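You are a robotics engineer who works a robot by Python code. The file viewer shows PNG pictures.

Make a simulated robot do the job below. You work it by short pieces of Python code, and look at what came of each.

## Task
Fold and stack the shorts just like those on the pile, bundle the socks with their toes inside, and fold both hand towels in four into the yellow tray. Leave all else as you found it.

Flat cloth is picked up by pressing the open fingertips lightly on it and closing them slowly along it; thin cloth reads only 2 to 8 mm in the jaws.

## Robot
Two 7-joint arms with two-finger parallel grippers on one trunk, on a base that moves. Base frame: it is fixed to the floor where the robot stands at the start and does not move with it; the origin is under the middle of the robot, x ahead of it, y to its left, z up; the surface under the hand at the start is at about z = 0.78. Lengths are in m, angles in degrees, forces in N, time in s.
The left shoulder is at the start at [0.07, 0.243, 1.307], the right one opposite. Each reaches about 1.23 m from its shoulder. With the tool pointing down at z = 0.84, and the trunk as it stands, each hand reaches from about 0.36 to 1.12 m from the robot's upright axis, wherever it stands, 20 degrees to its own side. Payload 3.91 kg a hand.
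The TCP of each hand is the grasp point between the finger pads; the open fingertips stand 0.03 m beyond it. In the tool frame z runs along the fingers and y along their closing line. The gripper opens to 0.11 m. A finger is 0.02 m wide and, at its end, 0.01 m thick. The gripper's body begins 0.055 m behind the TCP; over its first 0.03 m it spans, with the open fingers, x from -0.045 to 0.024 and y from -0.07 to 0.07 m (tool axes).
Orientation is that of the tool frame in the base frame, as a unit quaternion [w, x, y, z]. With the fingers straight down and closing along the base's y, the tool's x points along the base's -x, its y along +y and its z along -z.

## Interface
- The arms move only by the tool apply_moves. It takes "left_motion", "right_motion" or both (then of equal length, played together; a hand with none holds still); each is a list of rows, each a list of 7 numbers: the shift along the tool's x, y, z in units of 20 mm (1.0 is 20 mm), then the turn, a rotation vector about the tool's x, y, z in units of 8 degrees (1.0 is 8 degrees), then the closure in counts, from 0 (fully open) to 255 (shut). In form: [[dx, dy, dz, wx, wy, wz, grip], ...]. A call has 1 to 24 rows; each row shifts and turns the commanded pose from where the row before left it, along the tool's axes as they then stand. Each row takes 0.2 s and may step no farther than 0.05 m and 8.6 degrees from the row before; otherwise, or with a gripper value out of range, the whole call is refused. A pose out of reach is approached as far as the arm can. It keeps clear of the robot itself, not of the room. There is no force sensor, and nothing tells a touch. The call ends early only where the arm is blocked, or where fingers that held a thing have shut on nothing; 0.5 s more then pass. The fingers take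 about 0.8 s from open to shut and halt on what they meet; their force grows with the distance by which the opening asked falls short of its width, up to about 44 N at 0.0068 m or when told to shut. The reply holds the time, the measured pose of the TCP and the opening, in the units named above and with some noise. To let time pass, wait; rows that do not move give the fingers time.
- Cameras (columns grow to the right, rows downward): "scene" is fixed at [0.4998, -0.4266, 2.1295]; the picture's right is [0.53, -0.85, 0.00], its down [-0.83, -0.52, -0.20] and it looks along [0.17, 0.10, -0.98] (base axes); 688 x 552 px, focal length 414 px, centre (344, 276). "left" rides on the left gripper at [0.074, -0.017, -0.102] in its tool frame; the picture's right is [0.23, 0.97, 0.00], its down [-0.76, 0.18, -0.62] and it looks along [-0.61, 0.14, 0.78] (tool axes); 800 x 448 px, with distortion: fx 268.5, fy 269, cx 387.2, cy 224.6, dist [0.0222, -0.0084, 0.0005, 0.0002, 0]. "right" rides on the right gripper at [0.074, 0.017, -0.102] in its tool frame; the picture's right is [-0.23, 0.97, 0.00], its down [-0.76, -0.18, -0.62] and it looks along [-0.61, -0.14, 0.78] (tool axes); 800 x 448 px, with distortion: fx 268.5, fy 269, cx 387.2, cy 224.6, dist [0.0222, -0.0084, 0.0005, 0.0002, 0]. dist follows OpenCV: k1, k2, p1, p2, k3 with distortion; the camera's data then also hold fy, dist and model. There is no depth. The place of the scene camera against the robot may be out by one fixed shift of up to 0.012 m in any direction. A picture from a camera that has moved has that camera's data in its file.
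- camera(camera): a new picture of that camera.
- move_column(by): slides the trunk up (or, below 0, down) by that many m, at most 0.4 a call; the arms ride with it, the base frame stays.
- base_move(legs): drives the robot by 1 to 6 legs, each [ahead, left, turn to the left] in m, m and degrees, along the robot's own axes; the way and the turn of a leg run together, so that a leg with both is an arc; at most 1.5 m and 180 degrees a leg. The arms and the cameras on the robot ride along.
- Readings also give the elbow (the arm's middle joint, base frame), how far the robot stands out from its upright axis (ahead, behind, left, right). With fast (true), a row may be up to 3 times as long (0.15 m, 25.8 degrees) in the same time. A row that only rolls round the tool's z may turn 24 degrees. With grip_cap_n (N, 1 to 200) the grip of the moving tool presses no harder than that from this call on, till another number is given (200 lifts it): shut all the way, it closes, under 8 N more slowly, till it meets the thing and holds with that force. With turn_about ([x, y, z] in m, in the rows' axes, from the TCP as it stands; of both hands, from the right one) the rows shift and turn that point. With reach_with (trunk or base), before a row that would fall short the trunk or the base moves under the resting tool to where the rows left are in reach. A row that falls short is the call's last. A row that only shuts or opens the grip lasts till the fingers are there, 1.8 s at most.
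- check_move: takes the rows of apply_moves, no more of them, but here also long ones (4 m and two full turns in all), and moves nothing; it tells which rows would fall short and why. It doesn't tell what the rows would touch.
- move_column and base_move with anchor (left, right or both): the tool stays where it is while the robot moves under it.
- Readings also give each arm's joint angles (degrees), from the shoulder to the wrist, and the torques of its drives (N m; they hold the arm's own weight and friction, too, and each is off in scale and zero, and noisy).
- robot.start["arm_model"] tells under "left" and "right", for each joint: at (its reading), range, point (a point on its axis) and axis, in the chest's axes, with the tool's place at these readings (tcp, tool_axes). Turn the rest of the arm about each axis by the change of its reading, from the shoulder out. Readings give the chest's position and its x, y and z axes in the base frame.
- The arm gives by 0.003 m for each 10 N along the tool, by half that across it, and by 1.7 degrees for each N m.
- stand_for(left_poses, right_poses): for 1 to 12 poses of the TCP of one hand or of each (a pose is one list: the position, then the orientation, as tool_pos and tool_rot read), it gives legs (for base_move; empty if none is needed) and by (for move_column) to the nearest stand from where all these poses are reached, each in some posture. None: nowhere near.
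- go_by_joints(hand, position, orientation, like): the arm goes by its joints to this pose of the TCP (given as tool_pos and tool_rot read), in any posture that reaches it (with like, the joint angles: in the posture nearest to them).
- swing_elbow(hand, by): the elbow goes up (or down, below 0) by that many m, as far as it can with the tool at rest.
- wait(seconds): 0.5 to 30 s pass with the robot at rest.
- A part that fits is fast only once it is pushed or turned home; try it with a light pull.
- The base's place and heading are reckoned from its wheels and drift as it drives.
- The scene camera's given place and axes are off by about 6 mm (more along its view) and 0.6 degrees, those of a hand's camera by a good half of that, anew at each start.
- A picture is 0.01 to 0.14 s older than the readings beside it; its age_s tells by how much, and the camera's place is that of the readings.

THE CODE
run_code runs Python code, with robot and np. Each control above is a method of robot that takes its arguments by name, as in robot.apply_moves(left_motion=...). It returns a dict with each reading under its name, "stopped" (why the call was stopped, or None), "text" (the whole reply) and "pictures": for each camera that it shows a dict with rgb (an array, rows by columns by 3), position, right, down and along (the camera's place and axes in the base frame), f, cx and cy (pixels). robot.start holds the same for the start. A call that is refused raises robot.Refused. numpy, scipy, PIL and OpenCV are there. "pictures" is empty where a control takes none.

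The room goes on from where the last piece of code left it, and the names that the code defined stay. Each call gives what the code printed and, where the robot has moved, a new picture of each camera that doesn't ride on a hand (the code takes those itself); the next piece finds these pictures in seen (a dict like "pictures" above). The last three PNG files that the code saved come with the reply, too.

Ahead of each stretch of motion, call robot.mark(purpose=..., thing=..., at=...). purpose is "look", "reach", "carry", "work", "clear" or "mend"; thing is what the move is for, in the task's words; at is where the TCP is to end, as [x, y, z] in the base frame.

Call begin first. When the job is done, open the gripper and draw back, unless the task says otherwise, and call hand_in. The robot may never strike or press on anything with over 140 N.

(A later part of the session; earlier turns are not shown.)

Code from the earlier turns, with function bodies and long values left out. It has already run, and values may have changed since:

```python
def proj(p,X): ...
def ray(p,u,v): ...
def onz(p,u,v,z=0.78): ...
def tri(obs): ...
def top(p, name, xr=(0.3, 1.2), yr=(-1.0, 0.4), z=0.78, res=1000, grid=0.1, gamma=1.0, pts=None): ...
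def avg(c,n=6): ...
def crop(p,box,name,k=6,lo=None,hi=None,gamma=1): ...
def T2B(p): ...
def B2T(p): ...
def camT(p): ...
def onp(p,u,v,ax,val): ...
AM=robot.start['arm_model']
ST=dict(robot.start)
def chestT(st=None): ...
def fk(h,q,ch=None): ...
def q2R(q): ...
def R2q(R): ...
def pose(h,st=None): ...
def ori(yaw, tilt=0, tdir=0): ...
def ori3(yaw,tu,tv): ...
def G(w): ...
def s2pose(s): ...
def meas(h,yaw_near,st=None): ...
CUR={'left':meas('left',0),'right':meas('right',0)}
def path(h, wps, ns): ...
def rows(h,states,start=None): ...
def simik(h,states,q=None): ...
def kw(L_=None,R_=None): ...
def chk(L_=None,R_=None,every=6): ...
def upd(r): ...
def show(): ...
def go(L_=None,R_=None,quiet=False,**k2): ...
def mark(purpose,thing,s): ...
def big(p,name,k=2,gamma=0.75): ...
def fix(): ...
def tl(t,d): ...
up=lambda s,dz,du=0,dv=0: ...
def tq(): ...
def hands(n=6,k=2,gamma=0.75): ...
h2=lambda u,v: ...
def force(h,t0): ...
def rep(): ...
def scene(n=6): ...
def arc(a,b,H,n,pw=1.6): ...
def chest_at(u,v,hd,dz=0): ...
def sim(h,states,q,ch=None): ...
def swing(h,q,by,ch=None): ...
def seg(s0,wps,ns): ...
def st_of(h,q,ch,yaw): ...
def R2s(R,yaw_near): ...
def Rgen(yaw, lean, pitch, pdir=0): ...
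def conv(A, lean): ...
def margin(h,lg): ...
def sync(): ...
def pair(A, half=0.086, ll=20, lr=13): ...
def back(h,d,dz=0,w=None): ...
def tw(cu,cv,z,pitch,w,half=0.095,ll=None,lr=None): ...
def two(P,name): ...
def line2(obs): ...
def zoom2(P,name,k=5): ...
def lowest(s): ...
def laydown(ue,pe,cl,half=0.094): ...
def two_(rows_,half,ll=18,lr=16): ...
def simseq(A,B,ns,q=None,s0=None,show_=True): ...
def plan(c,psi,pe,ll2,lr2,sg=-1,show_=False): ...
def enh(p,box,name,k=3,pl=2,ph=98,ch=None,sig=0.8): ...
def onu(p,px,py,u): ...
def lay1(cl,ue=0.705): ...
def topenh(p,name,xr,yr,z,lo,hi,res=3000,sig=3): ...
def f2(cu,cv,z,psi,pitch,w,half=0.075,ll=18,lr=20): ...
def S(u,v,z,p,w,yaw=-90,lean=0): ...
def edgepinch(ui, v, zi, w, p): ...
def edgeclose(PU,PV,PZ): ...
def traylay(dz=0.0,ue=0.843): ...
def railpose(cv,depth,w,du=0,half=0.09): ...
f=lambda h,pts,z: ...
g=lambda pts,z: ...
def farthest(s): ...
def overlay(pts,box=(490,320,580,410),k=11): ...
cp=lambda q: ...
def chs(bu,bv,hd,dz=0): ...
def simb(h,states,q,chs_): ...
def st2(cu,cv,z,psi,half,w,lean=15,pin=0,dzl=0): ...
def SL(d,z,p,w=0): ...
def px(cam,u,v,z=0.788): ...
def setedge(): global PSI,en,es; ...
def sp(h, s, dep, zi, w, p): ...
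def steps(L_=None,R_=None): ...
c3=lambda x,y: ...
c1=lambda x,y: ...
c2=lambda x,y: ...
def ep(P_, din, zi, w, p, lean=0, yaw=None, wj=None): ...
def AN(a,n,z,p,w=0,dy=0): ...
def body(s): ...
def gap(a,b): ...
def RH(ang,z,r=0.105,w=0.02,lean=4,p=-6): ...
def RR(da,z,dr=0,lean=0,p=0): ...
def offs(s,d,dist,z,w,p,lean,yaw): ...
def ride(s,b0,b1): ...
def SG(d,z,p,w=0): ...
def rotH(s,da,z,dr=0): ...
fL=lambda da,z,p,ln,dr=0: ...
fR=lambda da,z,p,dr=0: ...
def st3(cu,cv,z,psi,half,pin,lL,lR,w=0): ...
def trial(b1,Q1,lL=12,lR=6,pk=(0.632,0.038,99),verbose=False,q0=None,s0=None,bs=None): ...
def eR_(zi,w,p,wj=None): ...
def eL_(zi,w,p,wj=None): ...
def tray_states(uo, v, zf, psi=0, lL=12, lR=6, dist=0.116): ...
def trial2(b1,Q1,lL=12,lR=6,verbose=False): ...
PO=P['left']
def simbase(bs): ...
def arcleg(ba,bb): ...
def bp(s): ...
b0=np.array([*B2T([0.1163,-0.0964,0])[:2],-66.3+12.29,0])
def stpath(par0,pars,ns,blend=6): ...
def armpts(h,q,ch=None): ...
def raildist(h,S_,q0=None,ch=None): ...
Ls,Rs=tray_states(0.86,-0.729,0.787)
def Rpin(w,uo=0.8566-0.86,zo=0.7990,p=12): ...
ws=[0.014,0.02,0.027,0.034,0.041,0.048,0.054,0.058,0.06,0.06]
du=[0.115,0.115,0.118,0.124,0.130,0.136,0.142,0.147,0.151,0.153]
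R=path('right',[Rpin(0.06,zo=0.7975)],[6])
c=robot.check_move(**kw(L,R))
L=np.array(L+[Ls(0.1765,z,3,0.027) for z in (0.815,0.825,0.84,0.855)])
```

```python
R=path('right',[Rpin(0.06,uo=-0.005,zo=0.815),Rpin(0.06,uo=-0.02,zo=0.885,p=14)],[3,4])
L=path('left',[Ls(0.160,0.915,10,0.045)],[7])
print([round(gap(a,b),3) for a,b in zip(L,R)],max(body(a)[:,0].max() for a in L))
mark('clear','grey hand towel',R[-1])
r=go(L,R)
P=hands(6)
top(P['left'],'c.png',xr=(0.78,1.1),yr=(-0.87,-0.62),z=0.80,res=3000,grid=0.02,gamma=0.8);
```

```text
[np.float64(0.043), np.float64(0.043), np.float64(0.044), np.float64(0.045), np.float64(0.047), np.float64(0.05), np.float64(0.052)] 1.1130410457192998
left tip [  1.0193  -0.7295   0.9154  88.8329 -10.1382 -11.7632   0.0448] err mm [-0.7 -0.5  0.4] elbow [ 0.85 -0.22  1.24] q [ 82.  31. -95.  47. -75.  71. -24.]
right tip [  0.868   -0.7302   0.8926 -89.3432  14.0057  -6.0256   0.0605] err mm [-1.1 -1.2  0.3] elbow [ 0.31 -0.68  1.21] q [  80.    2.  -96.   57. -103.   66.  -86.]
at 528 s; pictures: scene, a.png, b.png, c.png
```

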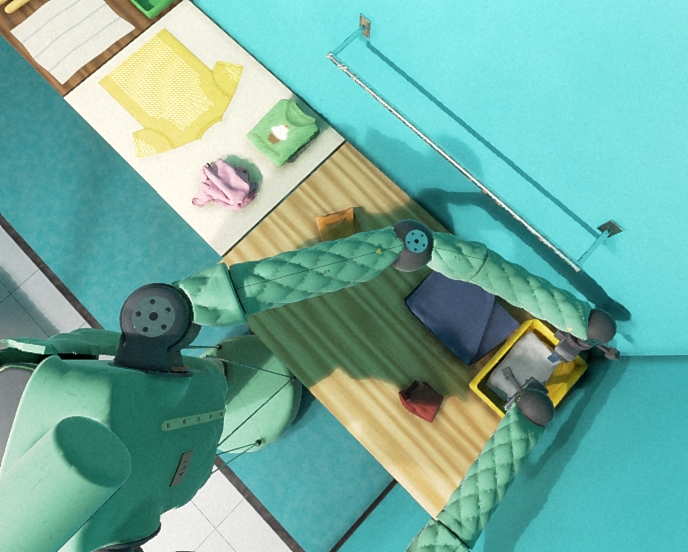

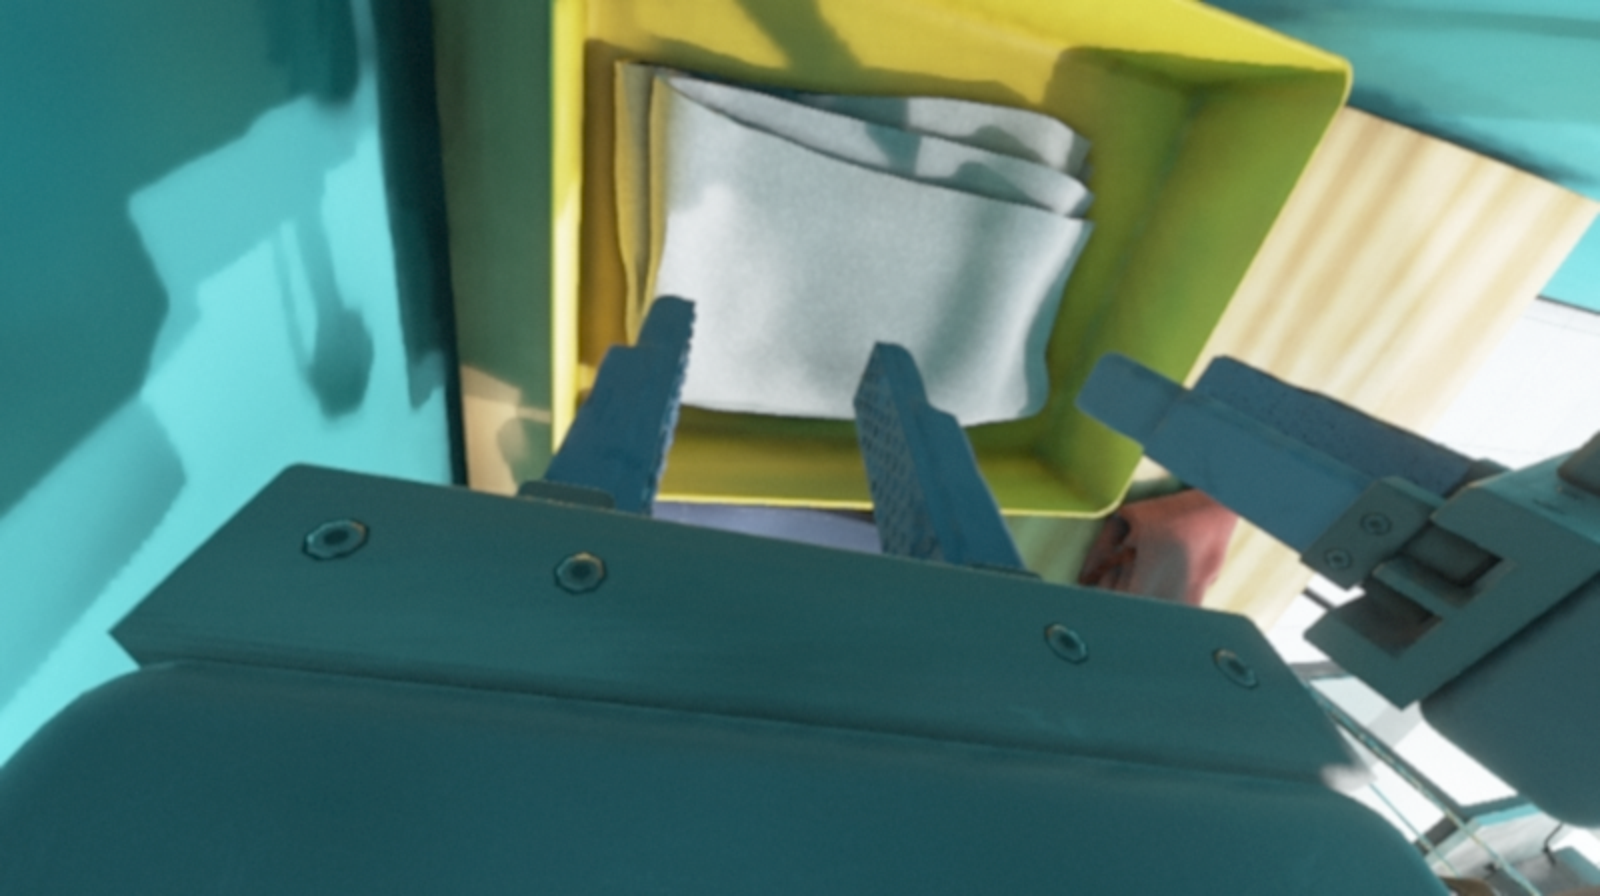

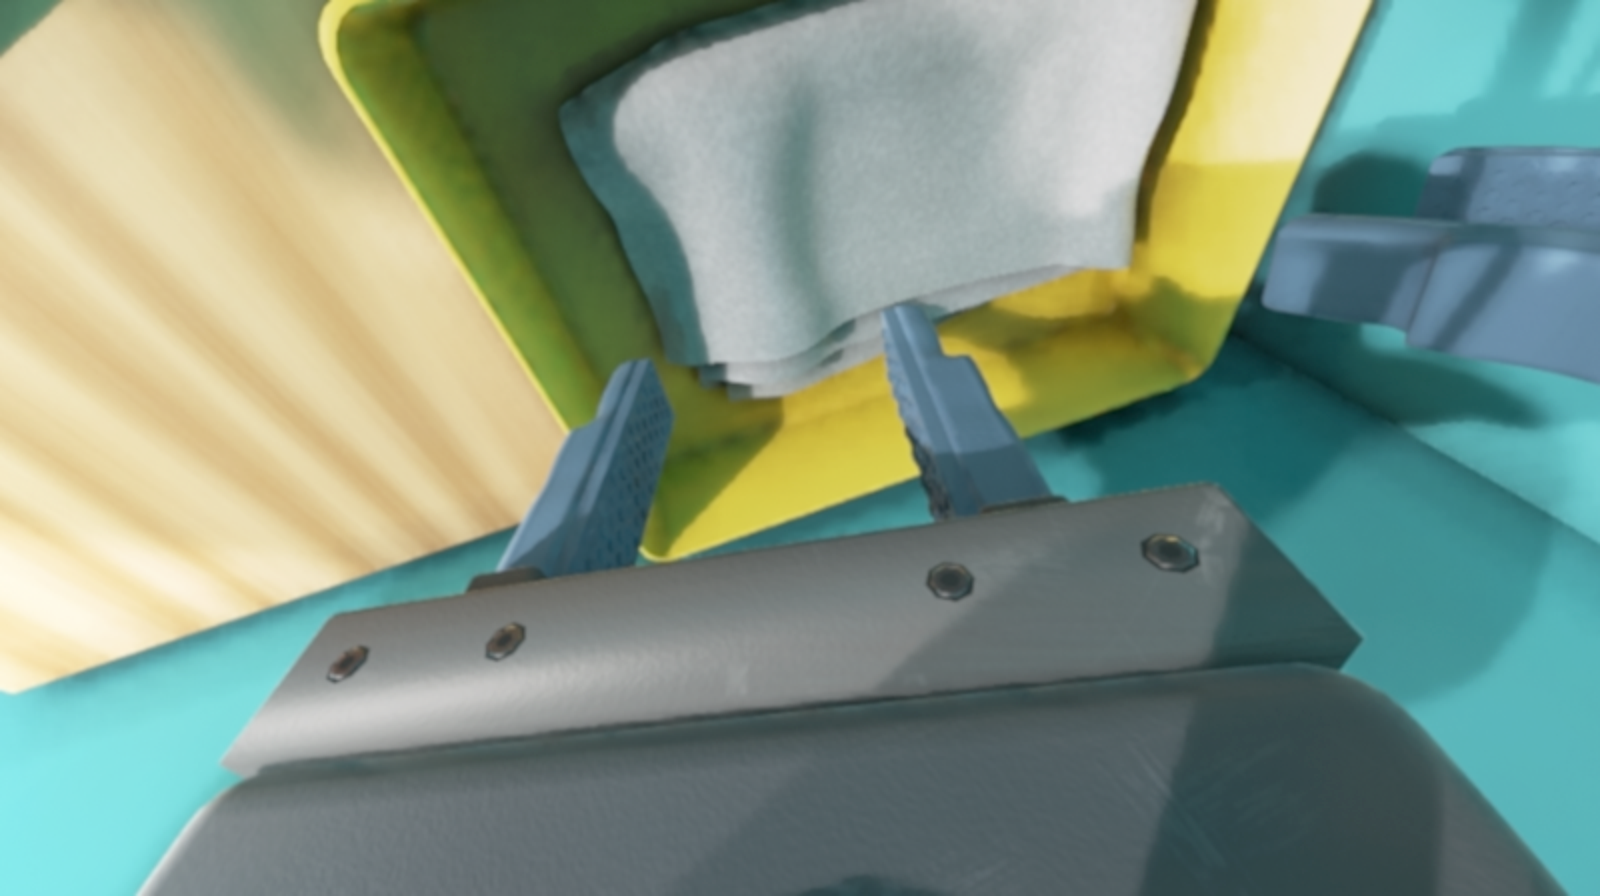

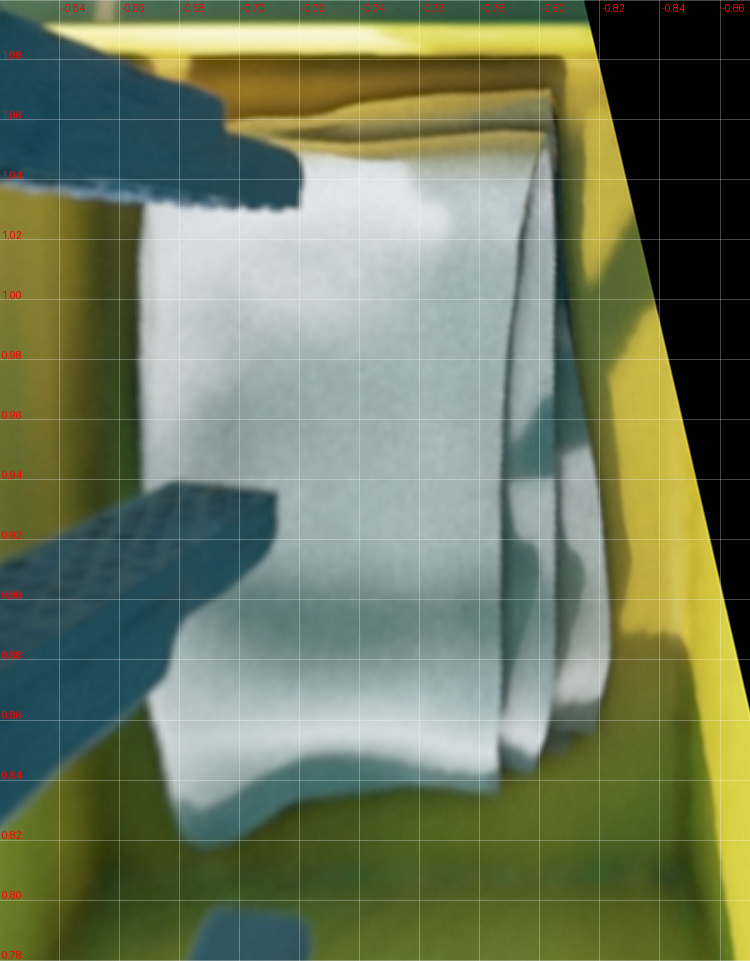

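```python
top(PO,'a.png',xr=(0.70,1.0),yr=(-0.22,0.14),z=0.80,res=3000,grid=0.02,gamma=0.7);
PSg=62.;dg=np.array([np.cos(np.radians(PSg)),np.sin(np.radians(PSg))]);ng=np.array([dg[1],-dg[0]])
E1=np.array([0.85,0.088])+0.062*ng;E2=np.array([0.742,-0.10])+0.058*ng
QL=E1-0.028*dg;QR=E2+0.087*dg
print(E1,E2,QL,QR,np.linalg.norm(QL-QR))
gl=eL_(0.7902,0.052,10);gr=eR_(0.7903,0.062,0)
print('gap',gap(gl,gr),gap(eL_(0.7902,0.01,22),eR_(0.79,0.015,0)),gap(eL_(0.7902,0.01,30),eR_(0.79,0.015,0)))
v1=st3(0.895,-0.58,0.95,12,0.08,14,10,5);v2=st3(0.85,-0.22,0.93,48,0.09,10,4,2)
for i,h in enumerate(CUR):
    g_=[gl,gr][i];hv=g_.copy();hv[2]+=0.06
    S_=seg(CUR[h],[v1[i],v2[i],hv,g_],[5,11,7,5]);lg=sim(h,S_,ST[h+'_joint angles']);print(h,margin(h,lg),lg[-1][0].round(),lg[-1][1].round(2),np.array(AM[h]['range']).round().tolist())
    if h=='left':print(raildist(h,S_)[:,:3].min(0))
```

```text
[0.9047 0.0589] [ 0.7932 -0.1272] [0.8916 0.0342] [ 0.8341 -0.0504] 0.10230080134084289
gap 0.03491135676158639 0.011937803724634308 0.026466411397347664
left margin [ 84.  35.  28.  22.  69.  45. 136.] elbow zmin 1.23 vmin -0.19 err 0.000 maxdq 8 [  79.  108. -119.  115.  -95.   48.   31.] [0.73 0.44 1.31] [[-66.0, 170.0], [-23.0, 147.0], [-147.0, 147.0], [2.0, 144.0], [-164.0, 164.0], [-115.0, 115.0], [-172.0, 172.0]]
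[0.126  0.1283 0.18  ]
right margin [87.  0. 44. 53. 40. 25. 64.] elbow zmin 1.02 vmin -0.72 err 0.089 maxdq 6 [  55.  -23.  -95.   69. -124.   90. -108.] [ 0.42 -0.44  1.02] [[-66.0, 170.0], [-23.0, 147.0], [-147.0, 147.0], [2.0, 144.0], [-164.0, 164.0], [-115.0, 115.0], [-172.0, 172.0]]
at 528 s; pictures: a.png
```

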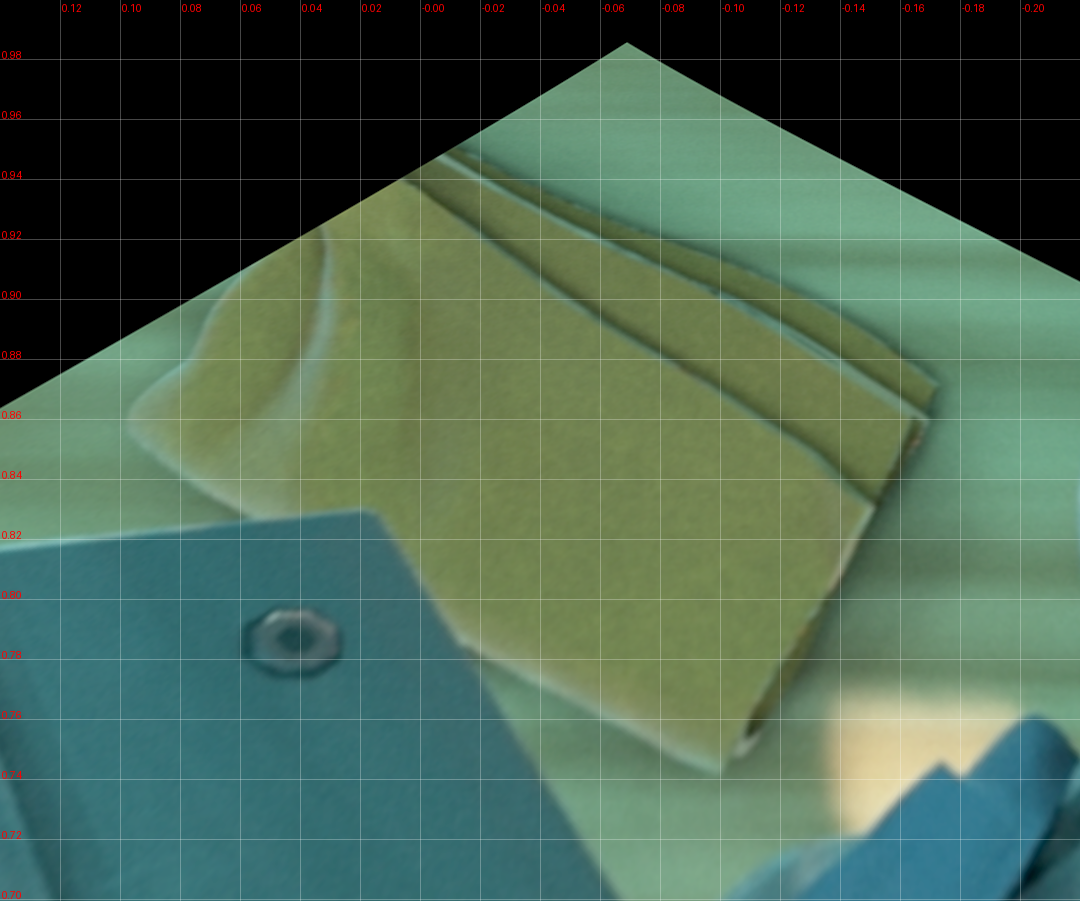

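```python
def plan_back(hd,zh=0.91):
    bo=b0.copy();bo[2]=hd
    hvL=eL_(0.7902,0.052,14);hvL[2]=zh;hvL[:2]+=0.012*dg
    hvR=eR_(0.7903,0.062,8);hvR[2]=zh;hvR[:2]-=0.012*dg
    out={}
    v1=st3(0.905,-0.60,0.945,9,0.078,14,10,5,0.052);v1[1][6]=0.062
    for i,(h,hv,g_) in enumerate((('left',hvL,gl),('right',hvR,gr))):
        hv0=ride(hv,bo,b0)
        S_=seg(CUR[h],[v1[i],hv0],[6,10]);lg=sim(h,S_,ST[h+'_joint angles'],chs(*b0))
        S2=seg(hv,[g_],[8]);lg2=sim(h,S2,lg[-1][0],chs(*bo));out[h]=S_
        print(hd,h,hv0.round(3),margin(h,lg),'|',margin(h,lg2),lg2[-1][0].round(),lg2[-1][1].round(2))
        if h=='left':print('  rail',raildist(h,S_)[:,:3].min(0).round(3), 'elbow radius from base %.3f'%np.linalg.norm(lg[-1][1][:2]-b0[:2]))
    print('  gap',min(gap(a,b) for a,b in zip(out['left'],out['right'])),'umax',max(body(a)[:,0].max() for a in out['left']))
    return out
for hd in(-36,-30,-24): o=plan_back(hd)
```

```text
-36 left [  0.913  -0.179   0.91  133.99  -10.072  -9.723   0.052] margin [ 86.  55.  44.  29.  78.  44. 143.] elbow zmin 1.23 vmin -0.21 err 0.000 maxdq 6 | margin [ 89.  57.  37.  30.  69.  53. 138.] elbow zmin 1.27 vmin 0.47 err 0.000 maxdq 1 [  75.   83. -110.  110.  -95.   53.   34.] [0.73 0.47 1.27]
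  rail [0.128 0.13  0.185] elbow radius from base 0.797
-36 right [  0.775  -0.297   0.91  -46.01    5.756   5.556   0.062] margin [88. 17. 47. 54. 61. 42. 82.] elbow zmin 1.21 vmin -0.71 err 0.000 maxdq 4 | margin [91. 10. 40. 55. 62. 41. 79.] elbow zmin 1.16 vmin -0.52 err 0.000 maxdq 2 [  74.  -13. -107.   79. -102.   74.  -93.] [ 0.55 -0.47  1.16]
  gap 0.05358957766069438 umax 1.1076661014072626
-30 left [  0.898  -0.26    0.91  127.99  -11.034  -8.617   0.052] margin [ 86.  55.  44.  32.  78.  44. 143.] elbow zmin 1.23 vmin -0.21 err 0.000 maxdq 6 | margin [ 88.  66.  39.  32.  69.  51. 138.] elbow zmin 1.25 vmin 0.47 err 0.000 maxdq 1 [  76.   75. -108.  108.  -95.   55.   34.] [0.72 0.47 1.25]
  rail [0.128 0.131 0.185] elbow radius from base 0.801
-30 right [  0.748  -0.363   0.91  -52.01    6.305   4.924   0.062] margin [88. 23. 47. 51. 61. 42. 85.] elbow zmin 1.21 vmin -0.71 err 0.000 maxdq 4 | margin [90. 17. 40. 52. 61. 42. 83.] elbow zmin 1.16 vmin -0.54 err 0.000 maxdq 2 [  75.   -6. -107.   82. -103.   73.  -89.] [ 0.57 -0.48  1.16]
  gap 0.05320033445884519 umax 1.10802144829067
-24 left [  0.874  -0.339   0.91  121.99  -11.874  -7.417   0.052] margin [ 86.  55.  44.  34.  78.  44. 143.] elbow zmin 1.23 vmin -0.21 err 0.000 maxdq 6 | margin [ 88.  74.  40.  35.  69.  50. 139.] elbow zmin 1.24 vmin 0.48 err 0.000 maxdq 1 [  76.   67. -107.  105.  -95.   57.   33.] [0.71 0.48 1.24]
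  rail [0.128 0.132 0.185] elbow radius from base 0.800
-24 right [  0.714  -0.426   0.91  -58.01    6.785   4.238   0.062] margin [88. 24. 47. 47. 61. 43. 85.] elbow zmin 1.21 vmin -0.72 err 0.000 maxdq 4 | margin [90. 23. 41. 48. 60. 42. 86.] elbow zmin 1.16 vmin -0.55 err 0.000 maxdq 2 [  75.    0. -106.   86. -104.   73.  -86.] [ 0.59 -0.5   1.16]
  gap 0.05291129219254381 umax 1.1086187885512657
at 528 s; pictures: none, as the robot has not moved
```

```python
o=plan_back(-32);L,R=o['left'],o['right'];steps(L,R)
c=robot.check_move(**kw(L,R));print(c['text'][:300])
if 'every row' in c['text']:
    mark('reach','orange hand towel',L[-1])
    r=go(L,R)
    ps2=scene(8)
    top(ps2,'c.png',xr=(0.78,1.1),yr=(-0.87,-0.62),z=0.80,res=3000,grid=0.02,gamma=0.8);
```

```text
-32 left [  0.904  -0.233   0.91  129.99  -10.726  -8.997   0.052] margin [ 86.  55.  44.  31.  78.  44. 143.] elbow zmin 1.23 vmin -0.21 err 0.000 maxdq 6 | margin [ 88.  63.  38.  31.  69.  52. 138.] elbow zmin 1.26 vmin 0.47 err 0.000 maxdq 1 [  75.   78. -109.  109.  -95.   55.   34.] [0.72 0.47 1.26]
  rail [0.128 0.131 0.185] elbow radius from base 0.800
-32 right [  0.758  -0.342   0.91  -50.01    6.129   5.141   0.062] margin [88. 21. 47. 52. 61. 42. 84.] elbow zmin 1.21 vmin -0.71 err 0.000 maxdq 4 | margin [90. 15. 40. 53. 61. 41. 82.] elbow zmin 1.16 vmin -0.53 err 0.000 maxdq 2 [  75.   -8. -107.   81. -103.   74.  -90.] [ 0.56 -0.48  1.16]
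  gap 0.053318195696024785 umax 1.1078747380835936
left_motion 16 max step 0.044 m 4.3 deg
right_motion 16 max step 0.033 m 4.2 deg
every row is in reach
left tip [  0.9028  -0.2344   0.9112 129.9756 -10.6798  -8.8463   0.0498] err mm [-1.  -1.   1.2] elbow [0.85 0.27 1.29] q [  84.   85. -103.  114.  -87.   65.   30.]
right tip [  0.756   -0.3422   0.9109 -49.9837   6.2075   5.0295   0.0605] err mm [-1.5 -0.6  0.9] elbow [ 0.34 -0.67  1.21] q [  81.   -2.  -99.   94. -101.   73.  -87.]
at 533 s; pictures: scene, c.png
```

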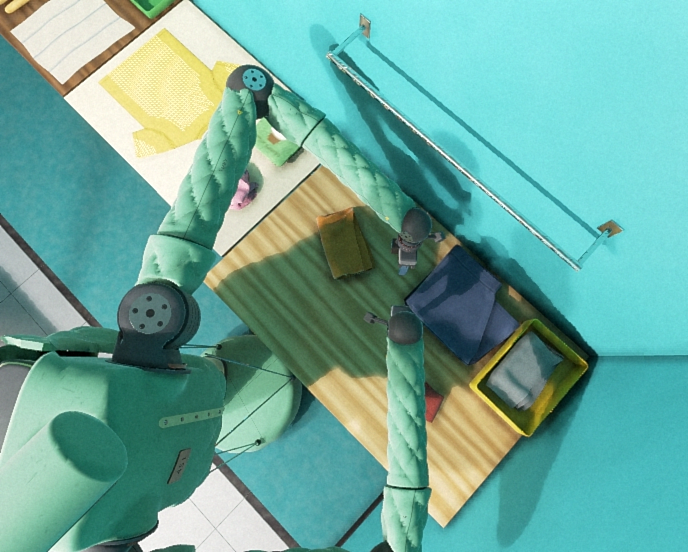

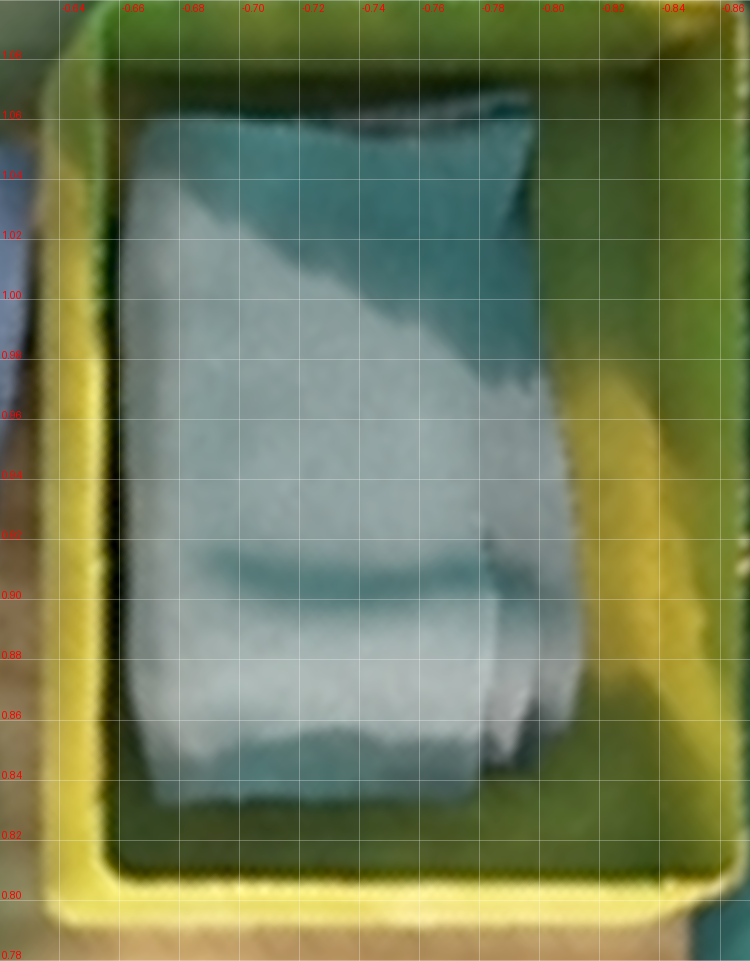

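```python
bo=b0.copy();bo[2]=-32
mark('reach','orange hand towel',ride(CUR['left'],b0,bo))
r=robot.base_move(legs=[[0,0,22]]);upd(r);print(r['stopped'],r['robot x, y, heading'])
xy=r['robot x, y, heading'];bn=np.array([*B2T([xy[0],xy[1],0])[:2],xy[2]+12.29,0]);print(bn)
for h in CUR: CUR[h]=ride(CUR[h],b0,bn)
bT=b0.copy();b0=bn
show()
P=hands(6,gamma=0.65)
```

```text
None [0.1189, -0.094, -43.0]
[  0.1361  -0.0668 -30.71     0.    ]
left tip [  0.9067   0.0794   0.9114 152.9933  -6.4581 -12.2527   0.0498] err mm [-1.2 -8.   1.4] elbow [0.66 0.53 1.29] q [  84.   85. -103.  114.  -87.   65.   30.]
right tip [  0.8139  -0.0771   0.9104 -26.9222   3.5857   7.1687   0.0605] err mm [-2.4 -7.2  0.4] elbow [ 0.55 -0.54  1.21] q [  81.   -2.  -99.   94. -101.   73.  -87.]
at 535 s; pictures: scene, a.png, b.png
```

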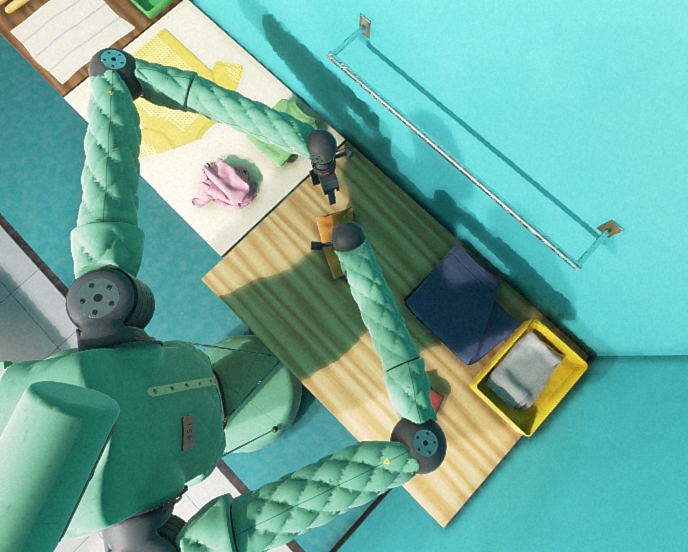

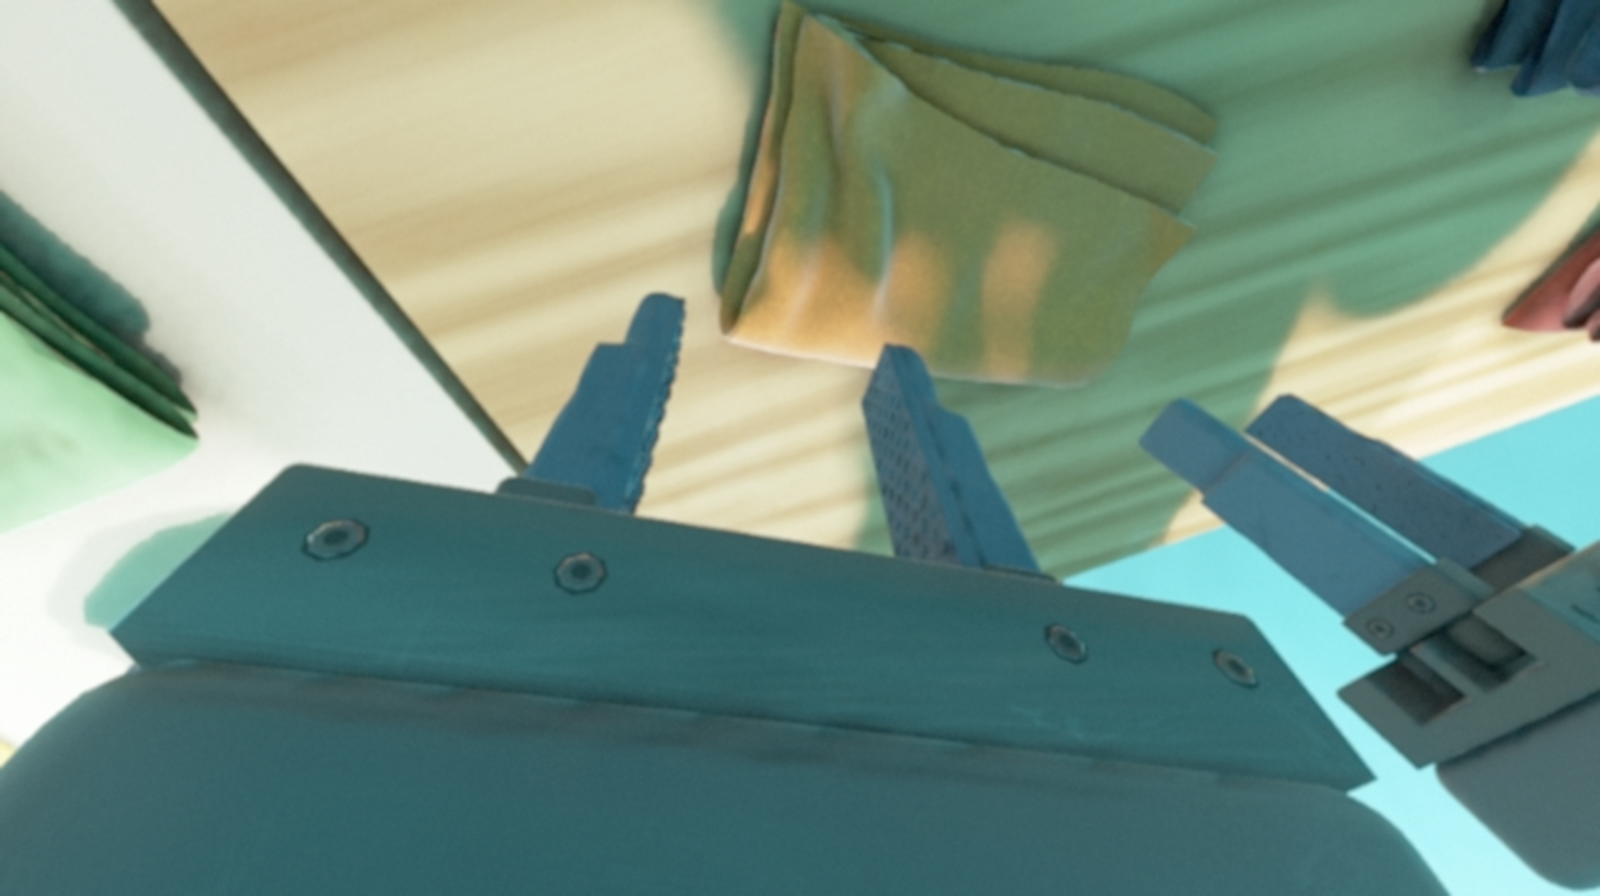

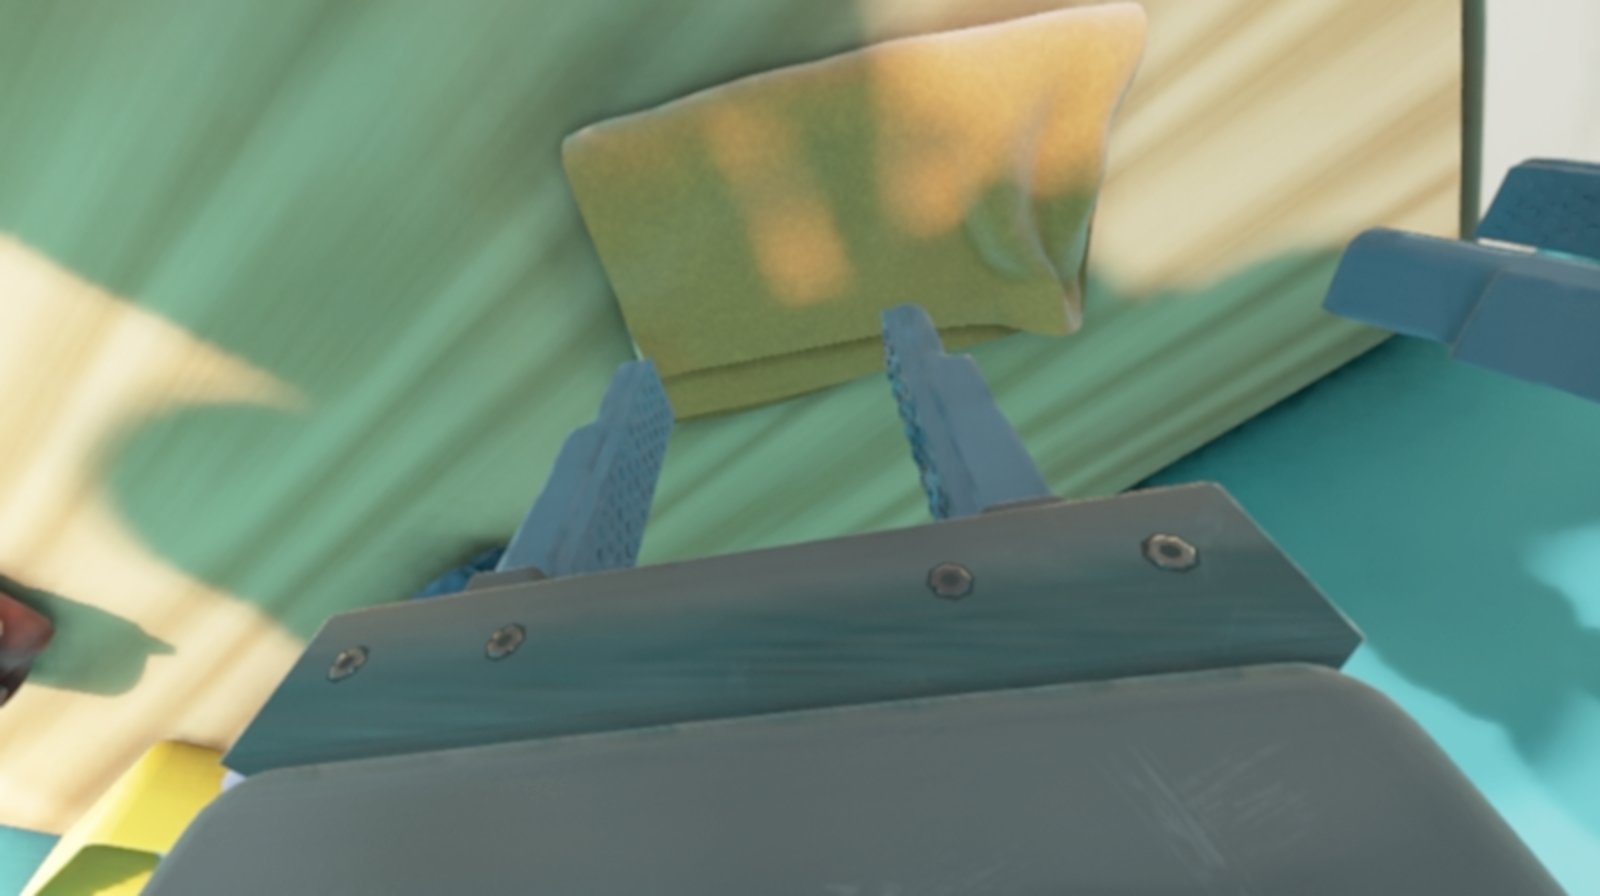

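```python
r=robot.camera(camera='left');upd(r);print(r['robot x, y, heading'] if 'robot x, y, heading' in r else r.keys());show()
P=hands(8,gamma=0.65)
A=top(P['left'],'a.png',xr=(0.70,1.0),yr=(-0.22,0.14),z=0.80,res=3000,grid=0.02,gamma=0.7,pts=[QL,QR,QR-0.062*dg]);
B=top(P['right'],'b.png',xr=(0.70,1.0),yr=(-0.22,0.14),z=0.80,res=3000,grid=0.02,gamma=0.7,pts=[QL,QR,QR-0.062*dg]);
```

```text
dict_keys(['stopped', 'text', 'taken', 'pictures'])
left tip [  0.9067   0.0794   0.9114 152.9933  -6.4581 -12.2527   0.0498] err mm [-1.2 -8.   1.4] elbow [0.66 0.53 1.29] q [  84.   85. -103.  114.  -87.   65.   30.]
right tip [  0.8139  -0.0771   0.9104 -26.9222   3.5857   7.1687   0.0605] err mm [-2.4 -7.2  0.4] elbow [ 0.55 -0.54  1.21] q [  81.   -2.  -99.   94. -101.   73.  -87.]
at 535 s; pictures: a.png, b.png
```

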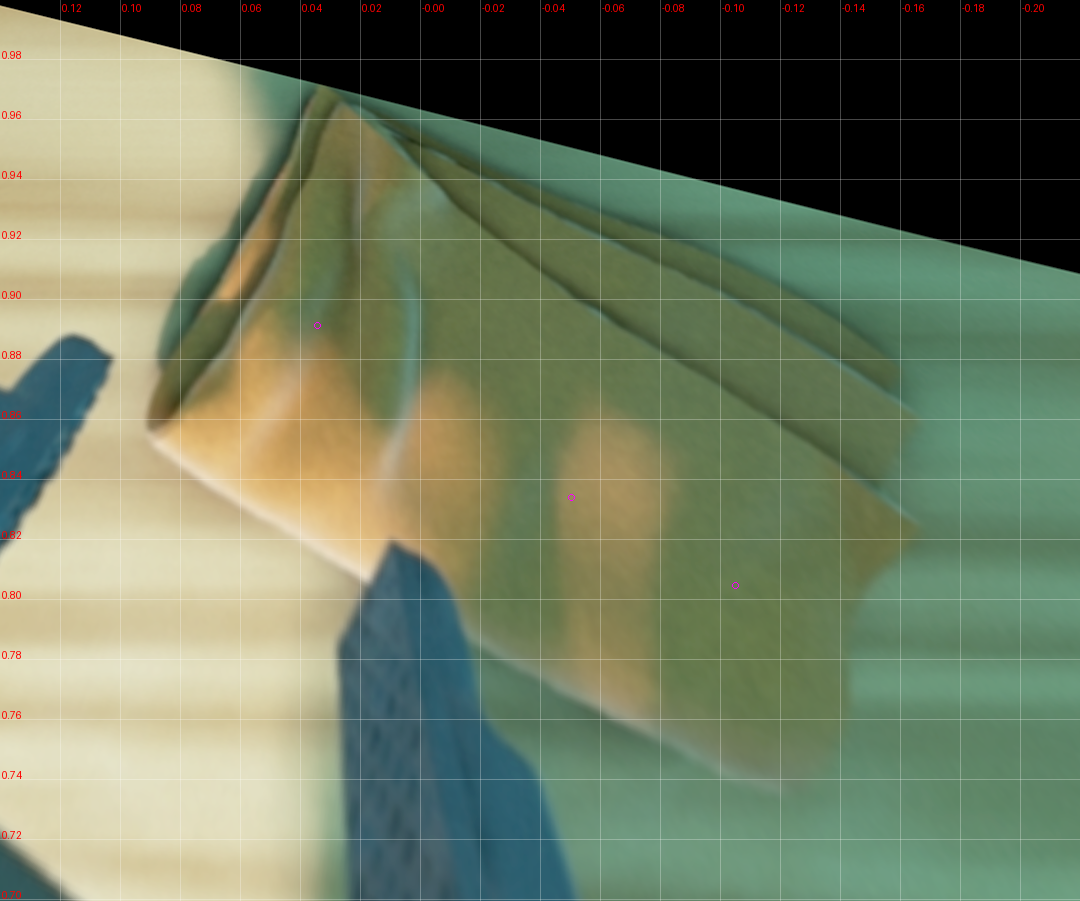

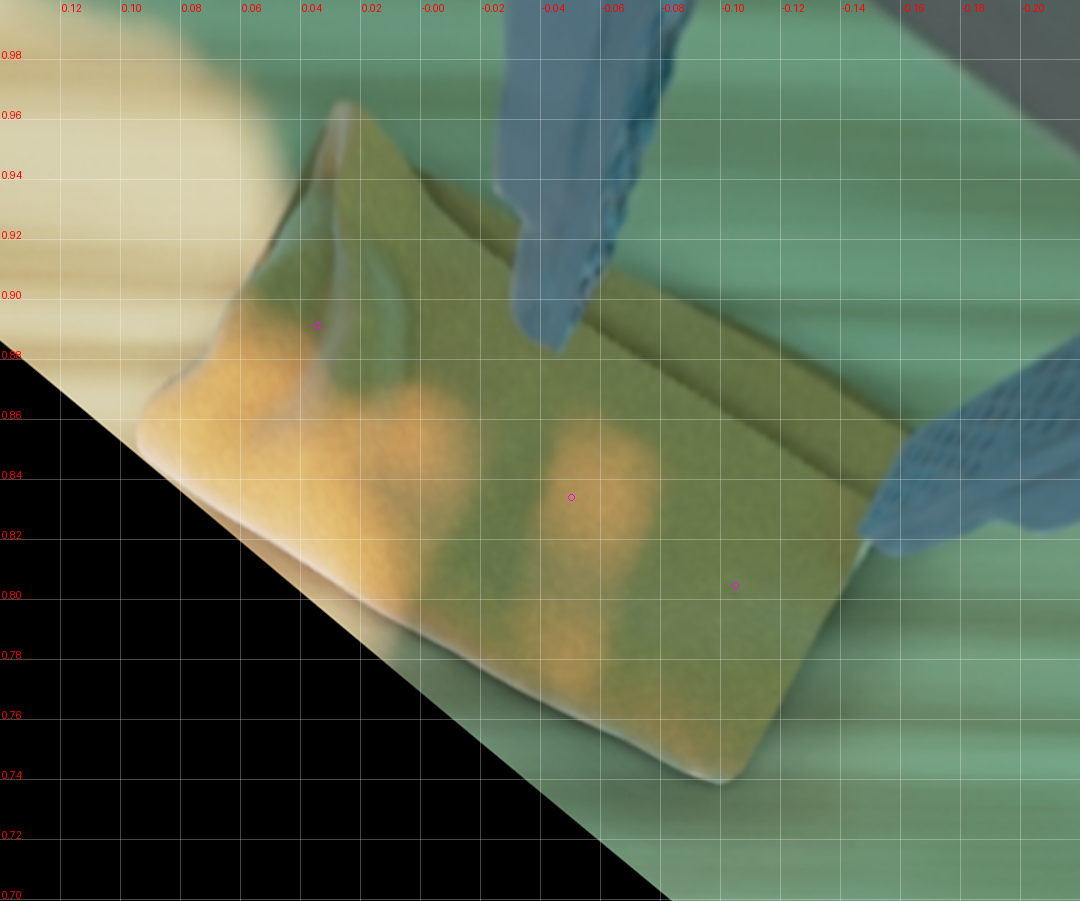

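```python
for h,off in(('left',[0.074,-0.017,-0.102]),('right',[0.074,0.017,-0.102])):
    p,R_=pose(h);print(h,((P[h]['position']-(p+R_@np.array(off)))*1000).round(1))
print(chestT())
```

```text
left [ 0.3  0.1 -0.4]
right [ 0.3 -0.4  0.8]
(array([ 0.147 , -0.0679,  1.3031]), array([[ 0.86  ,  0.5102,  0.0102],
       [-0.5102,  0.86  ,  0.0003],
       [-0.0086, -0.0054,  0.9999]]))
at 535 s; pictures: none, as the robot has not moved
```

```python
wl,wr=CUR['left'][6],CUR['right'][6]
sync()
CUR['left'][:3]-=np.array([-0.0006,-0.001,0.0012]);CUR['right'][:3]-=np.array([-0.001,-0.001,0.0008])
E1=np.array([0.903,0.0605]);E2=np.array([0.7945,-0.129]);PSg=float(np.degrees(np.arctan2(*(E1-E2)[::-1])));print(PSg,np.linalg.norm(E1-E2))
PSg=61.;dg=np.array([np.cos(np.radians(PSg)),np.sin(np.radians(PSg))])
QL=E1-0.029*dg;QR=E2+0.084*dg;print(QL,QR,np.linalg.norm(QL-QR))
L=path('left',[eL_(0.835,0.052,10),eL_(0.812,0.052,10)],[5,3]);R=path('right',[eR_(0.84,0.062,1),eR_(0.82,0.062,0)],[5,3]);steps(L,R)
print([round(gap(a,b),3) for a,b in zip(L,R)])
c=robot.check_move(**kw(L,R));print(c['text'][:300])
if 'every row' in c['text']:
    mark('reach','orange hand towel',eL_(0.7902,0.052,10))
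    r=go(L,R);t0={h:np.array(ST[h+'_joint torques']) for h in CUR}
    P=hands(4,gamma=0.65)
```

```text
60.206300953286394 0.21836322950533593
[0.8889 0.0351] [ 0.8352 -0.0555] 0.10538569686765216
left_motion 8 max step 0.022 m 1.4 deg
right_motion 8 max step 0.018 m 2.1 deg
[np.float64(0.065), np.float64(0.055), np.float64(0.047), np.float64(0.042), np.float64(0.039), np.float64(0.039), np.float64(0.038), np.float64(0.038)]
every row is in reach
left tip [  0.901    0.0571   0.8087 151.1822  -4.685   -9.0555   0.0498] err mm [-0.4 -0.4  1.2] elbow [0.7  0.49 1.26] q [  76.   79. -106.  111.  -96.   58.   34.]
right tip [  0.8208  -0.084    0.8199 -28.9121   0.2102  -0.1467   0.0605] err mm [ 0.6 -1.4 -0.1] elbow [ 0.56 -0.5   1.18] q [  78.   -6. -105.   86. -102.   75.  -87.]
at 537 s; pictures: scene, a.png, b.png
```

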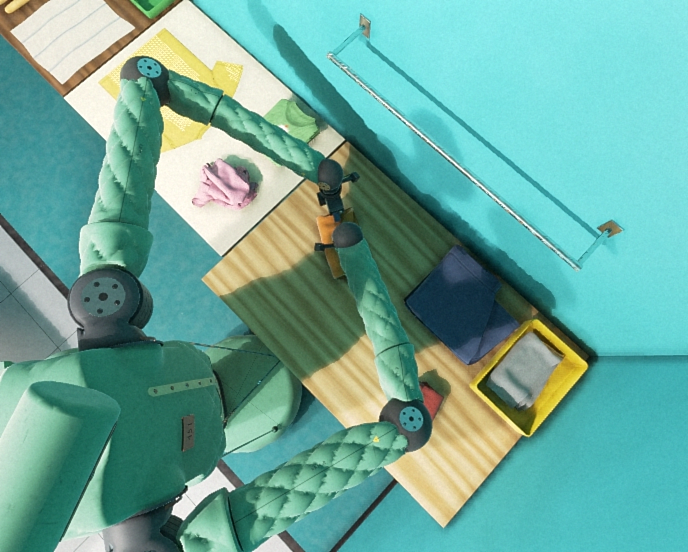

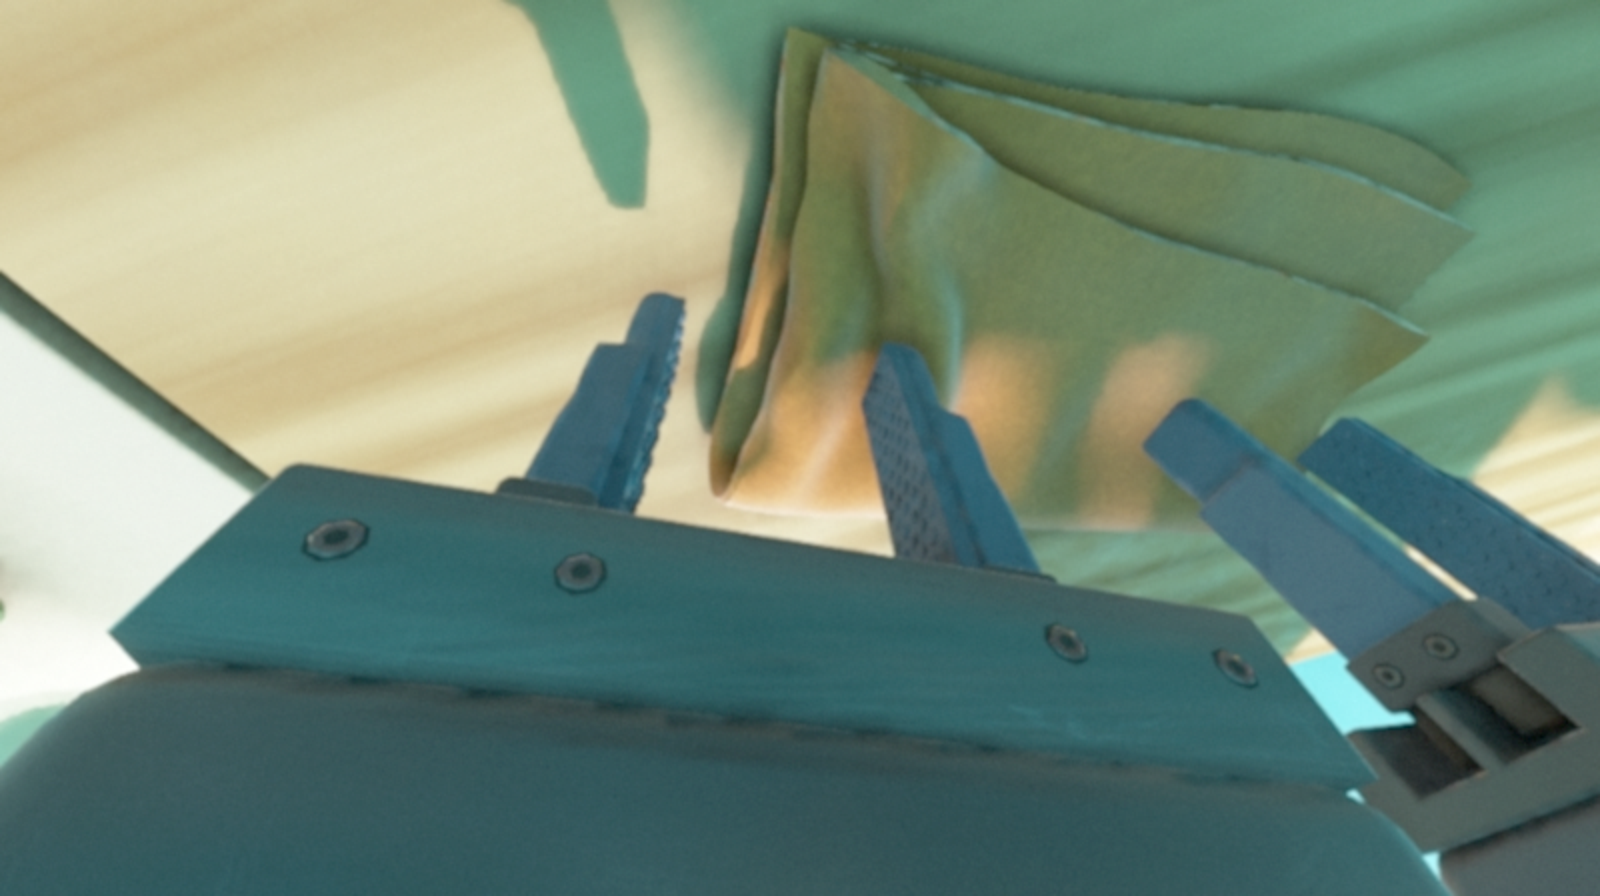

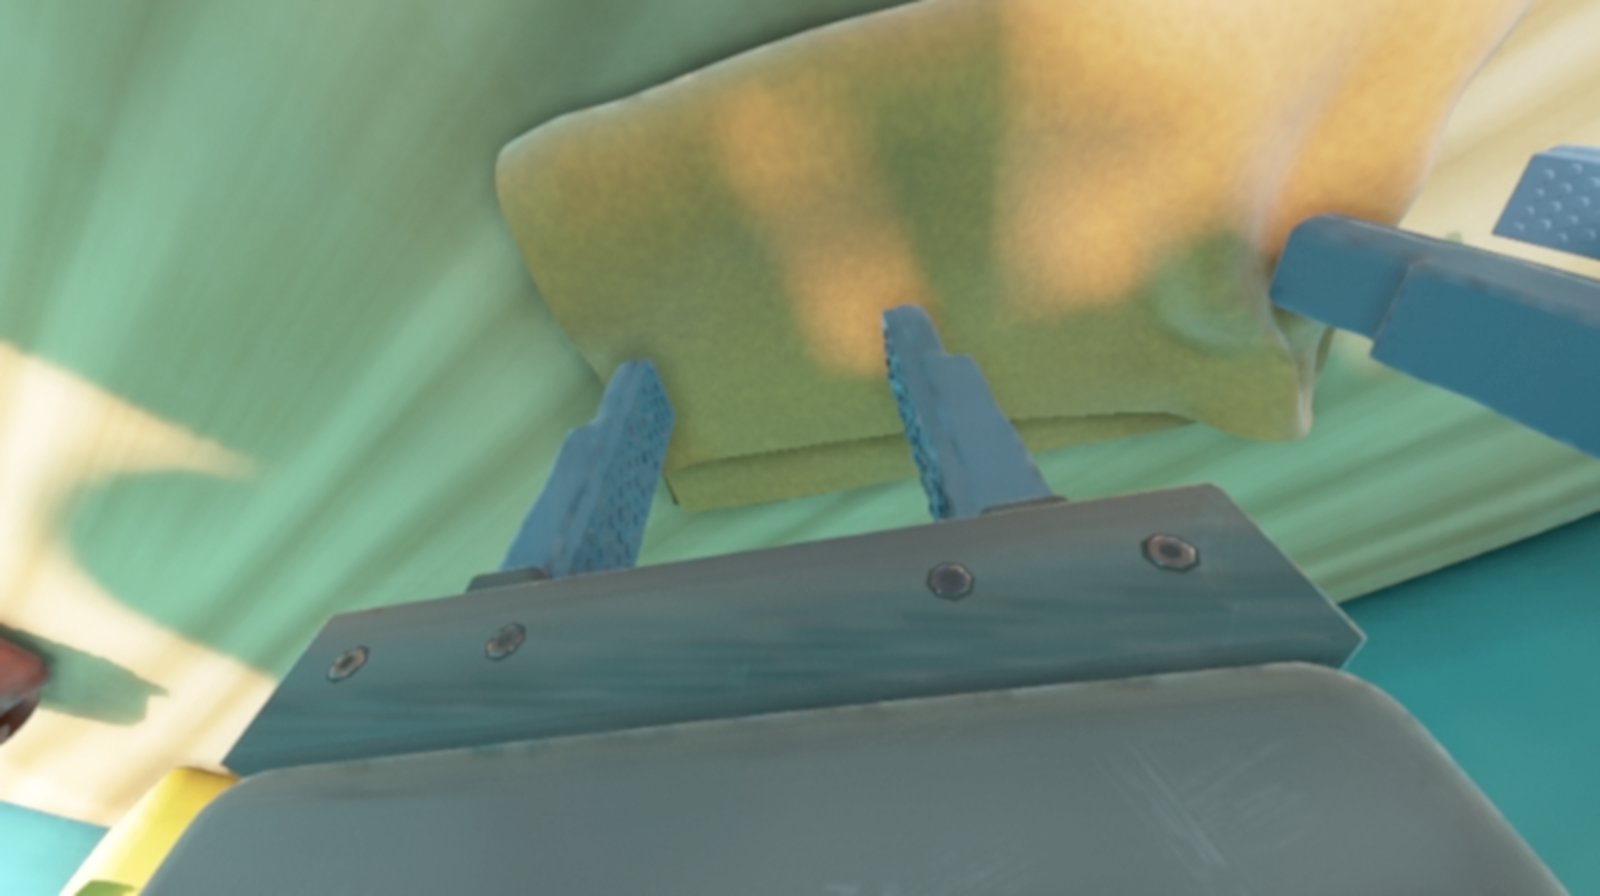

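```python
QR=QR+0.004*dg
L=path('left',[eL_(0.7925,0.052,10)],[5]);R=path('right',[eR_(0.815,0.062,0),eR_(0.7925,0.062,0)],[1,4])
print(lowest(L[-1]))
r=go(L,R,quiet=True);rep()
P=hands(4,gamma=0.65)
```

```text
(np.float64(0.8595), np.float64(0.7817))
left cmd z 0.7880 meas z 0.7900 err [-0.3 -0.1  2. ] F [-1.5  2.7  4.5] w 0.0498
right cmd z 0.7925 meas z 0.7945 err [ 0.5 -1.1  2. ] F [-0.8 -0.3  5.6] w 0.0605
at 539 s; pictures: scene, a.png, b.png
```

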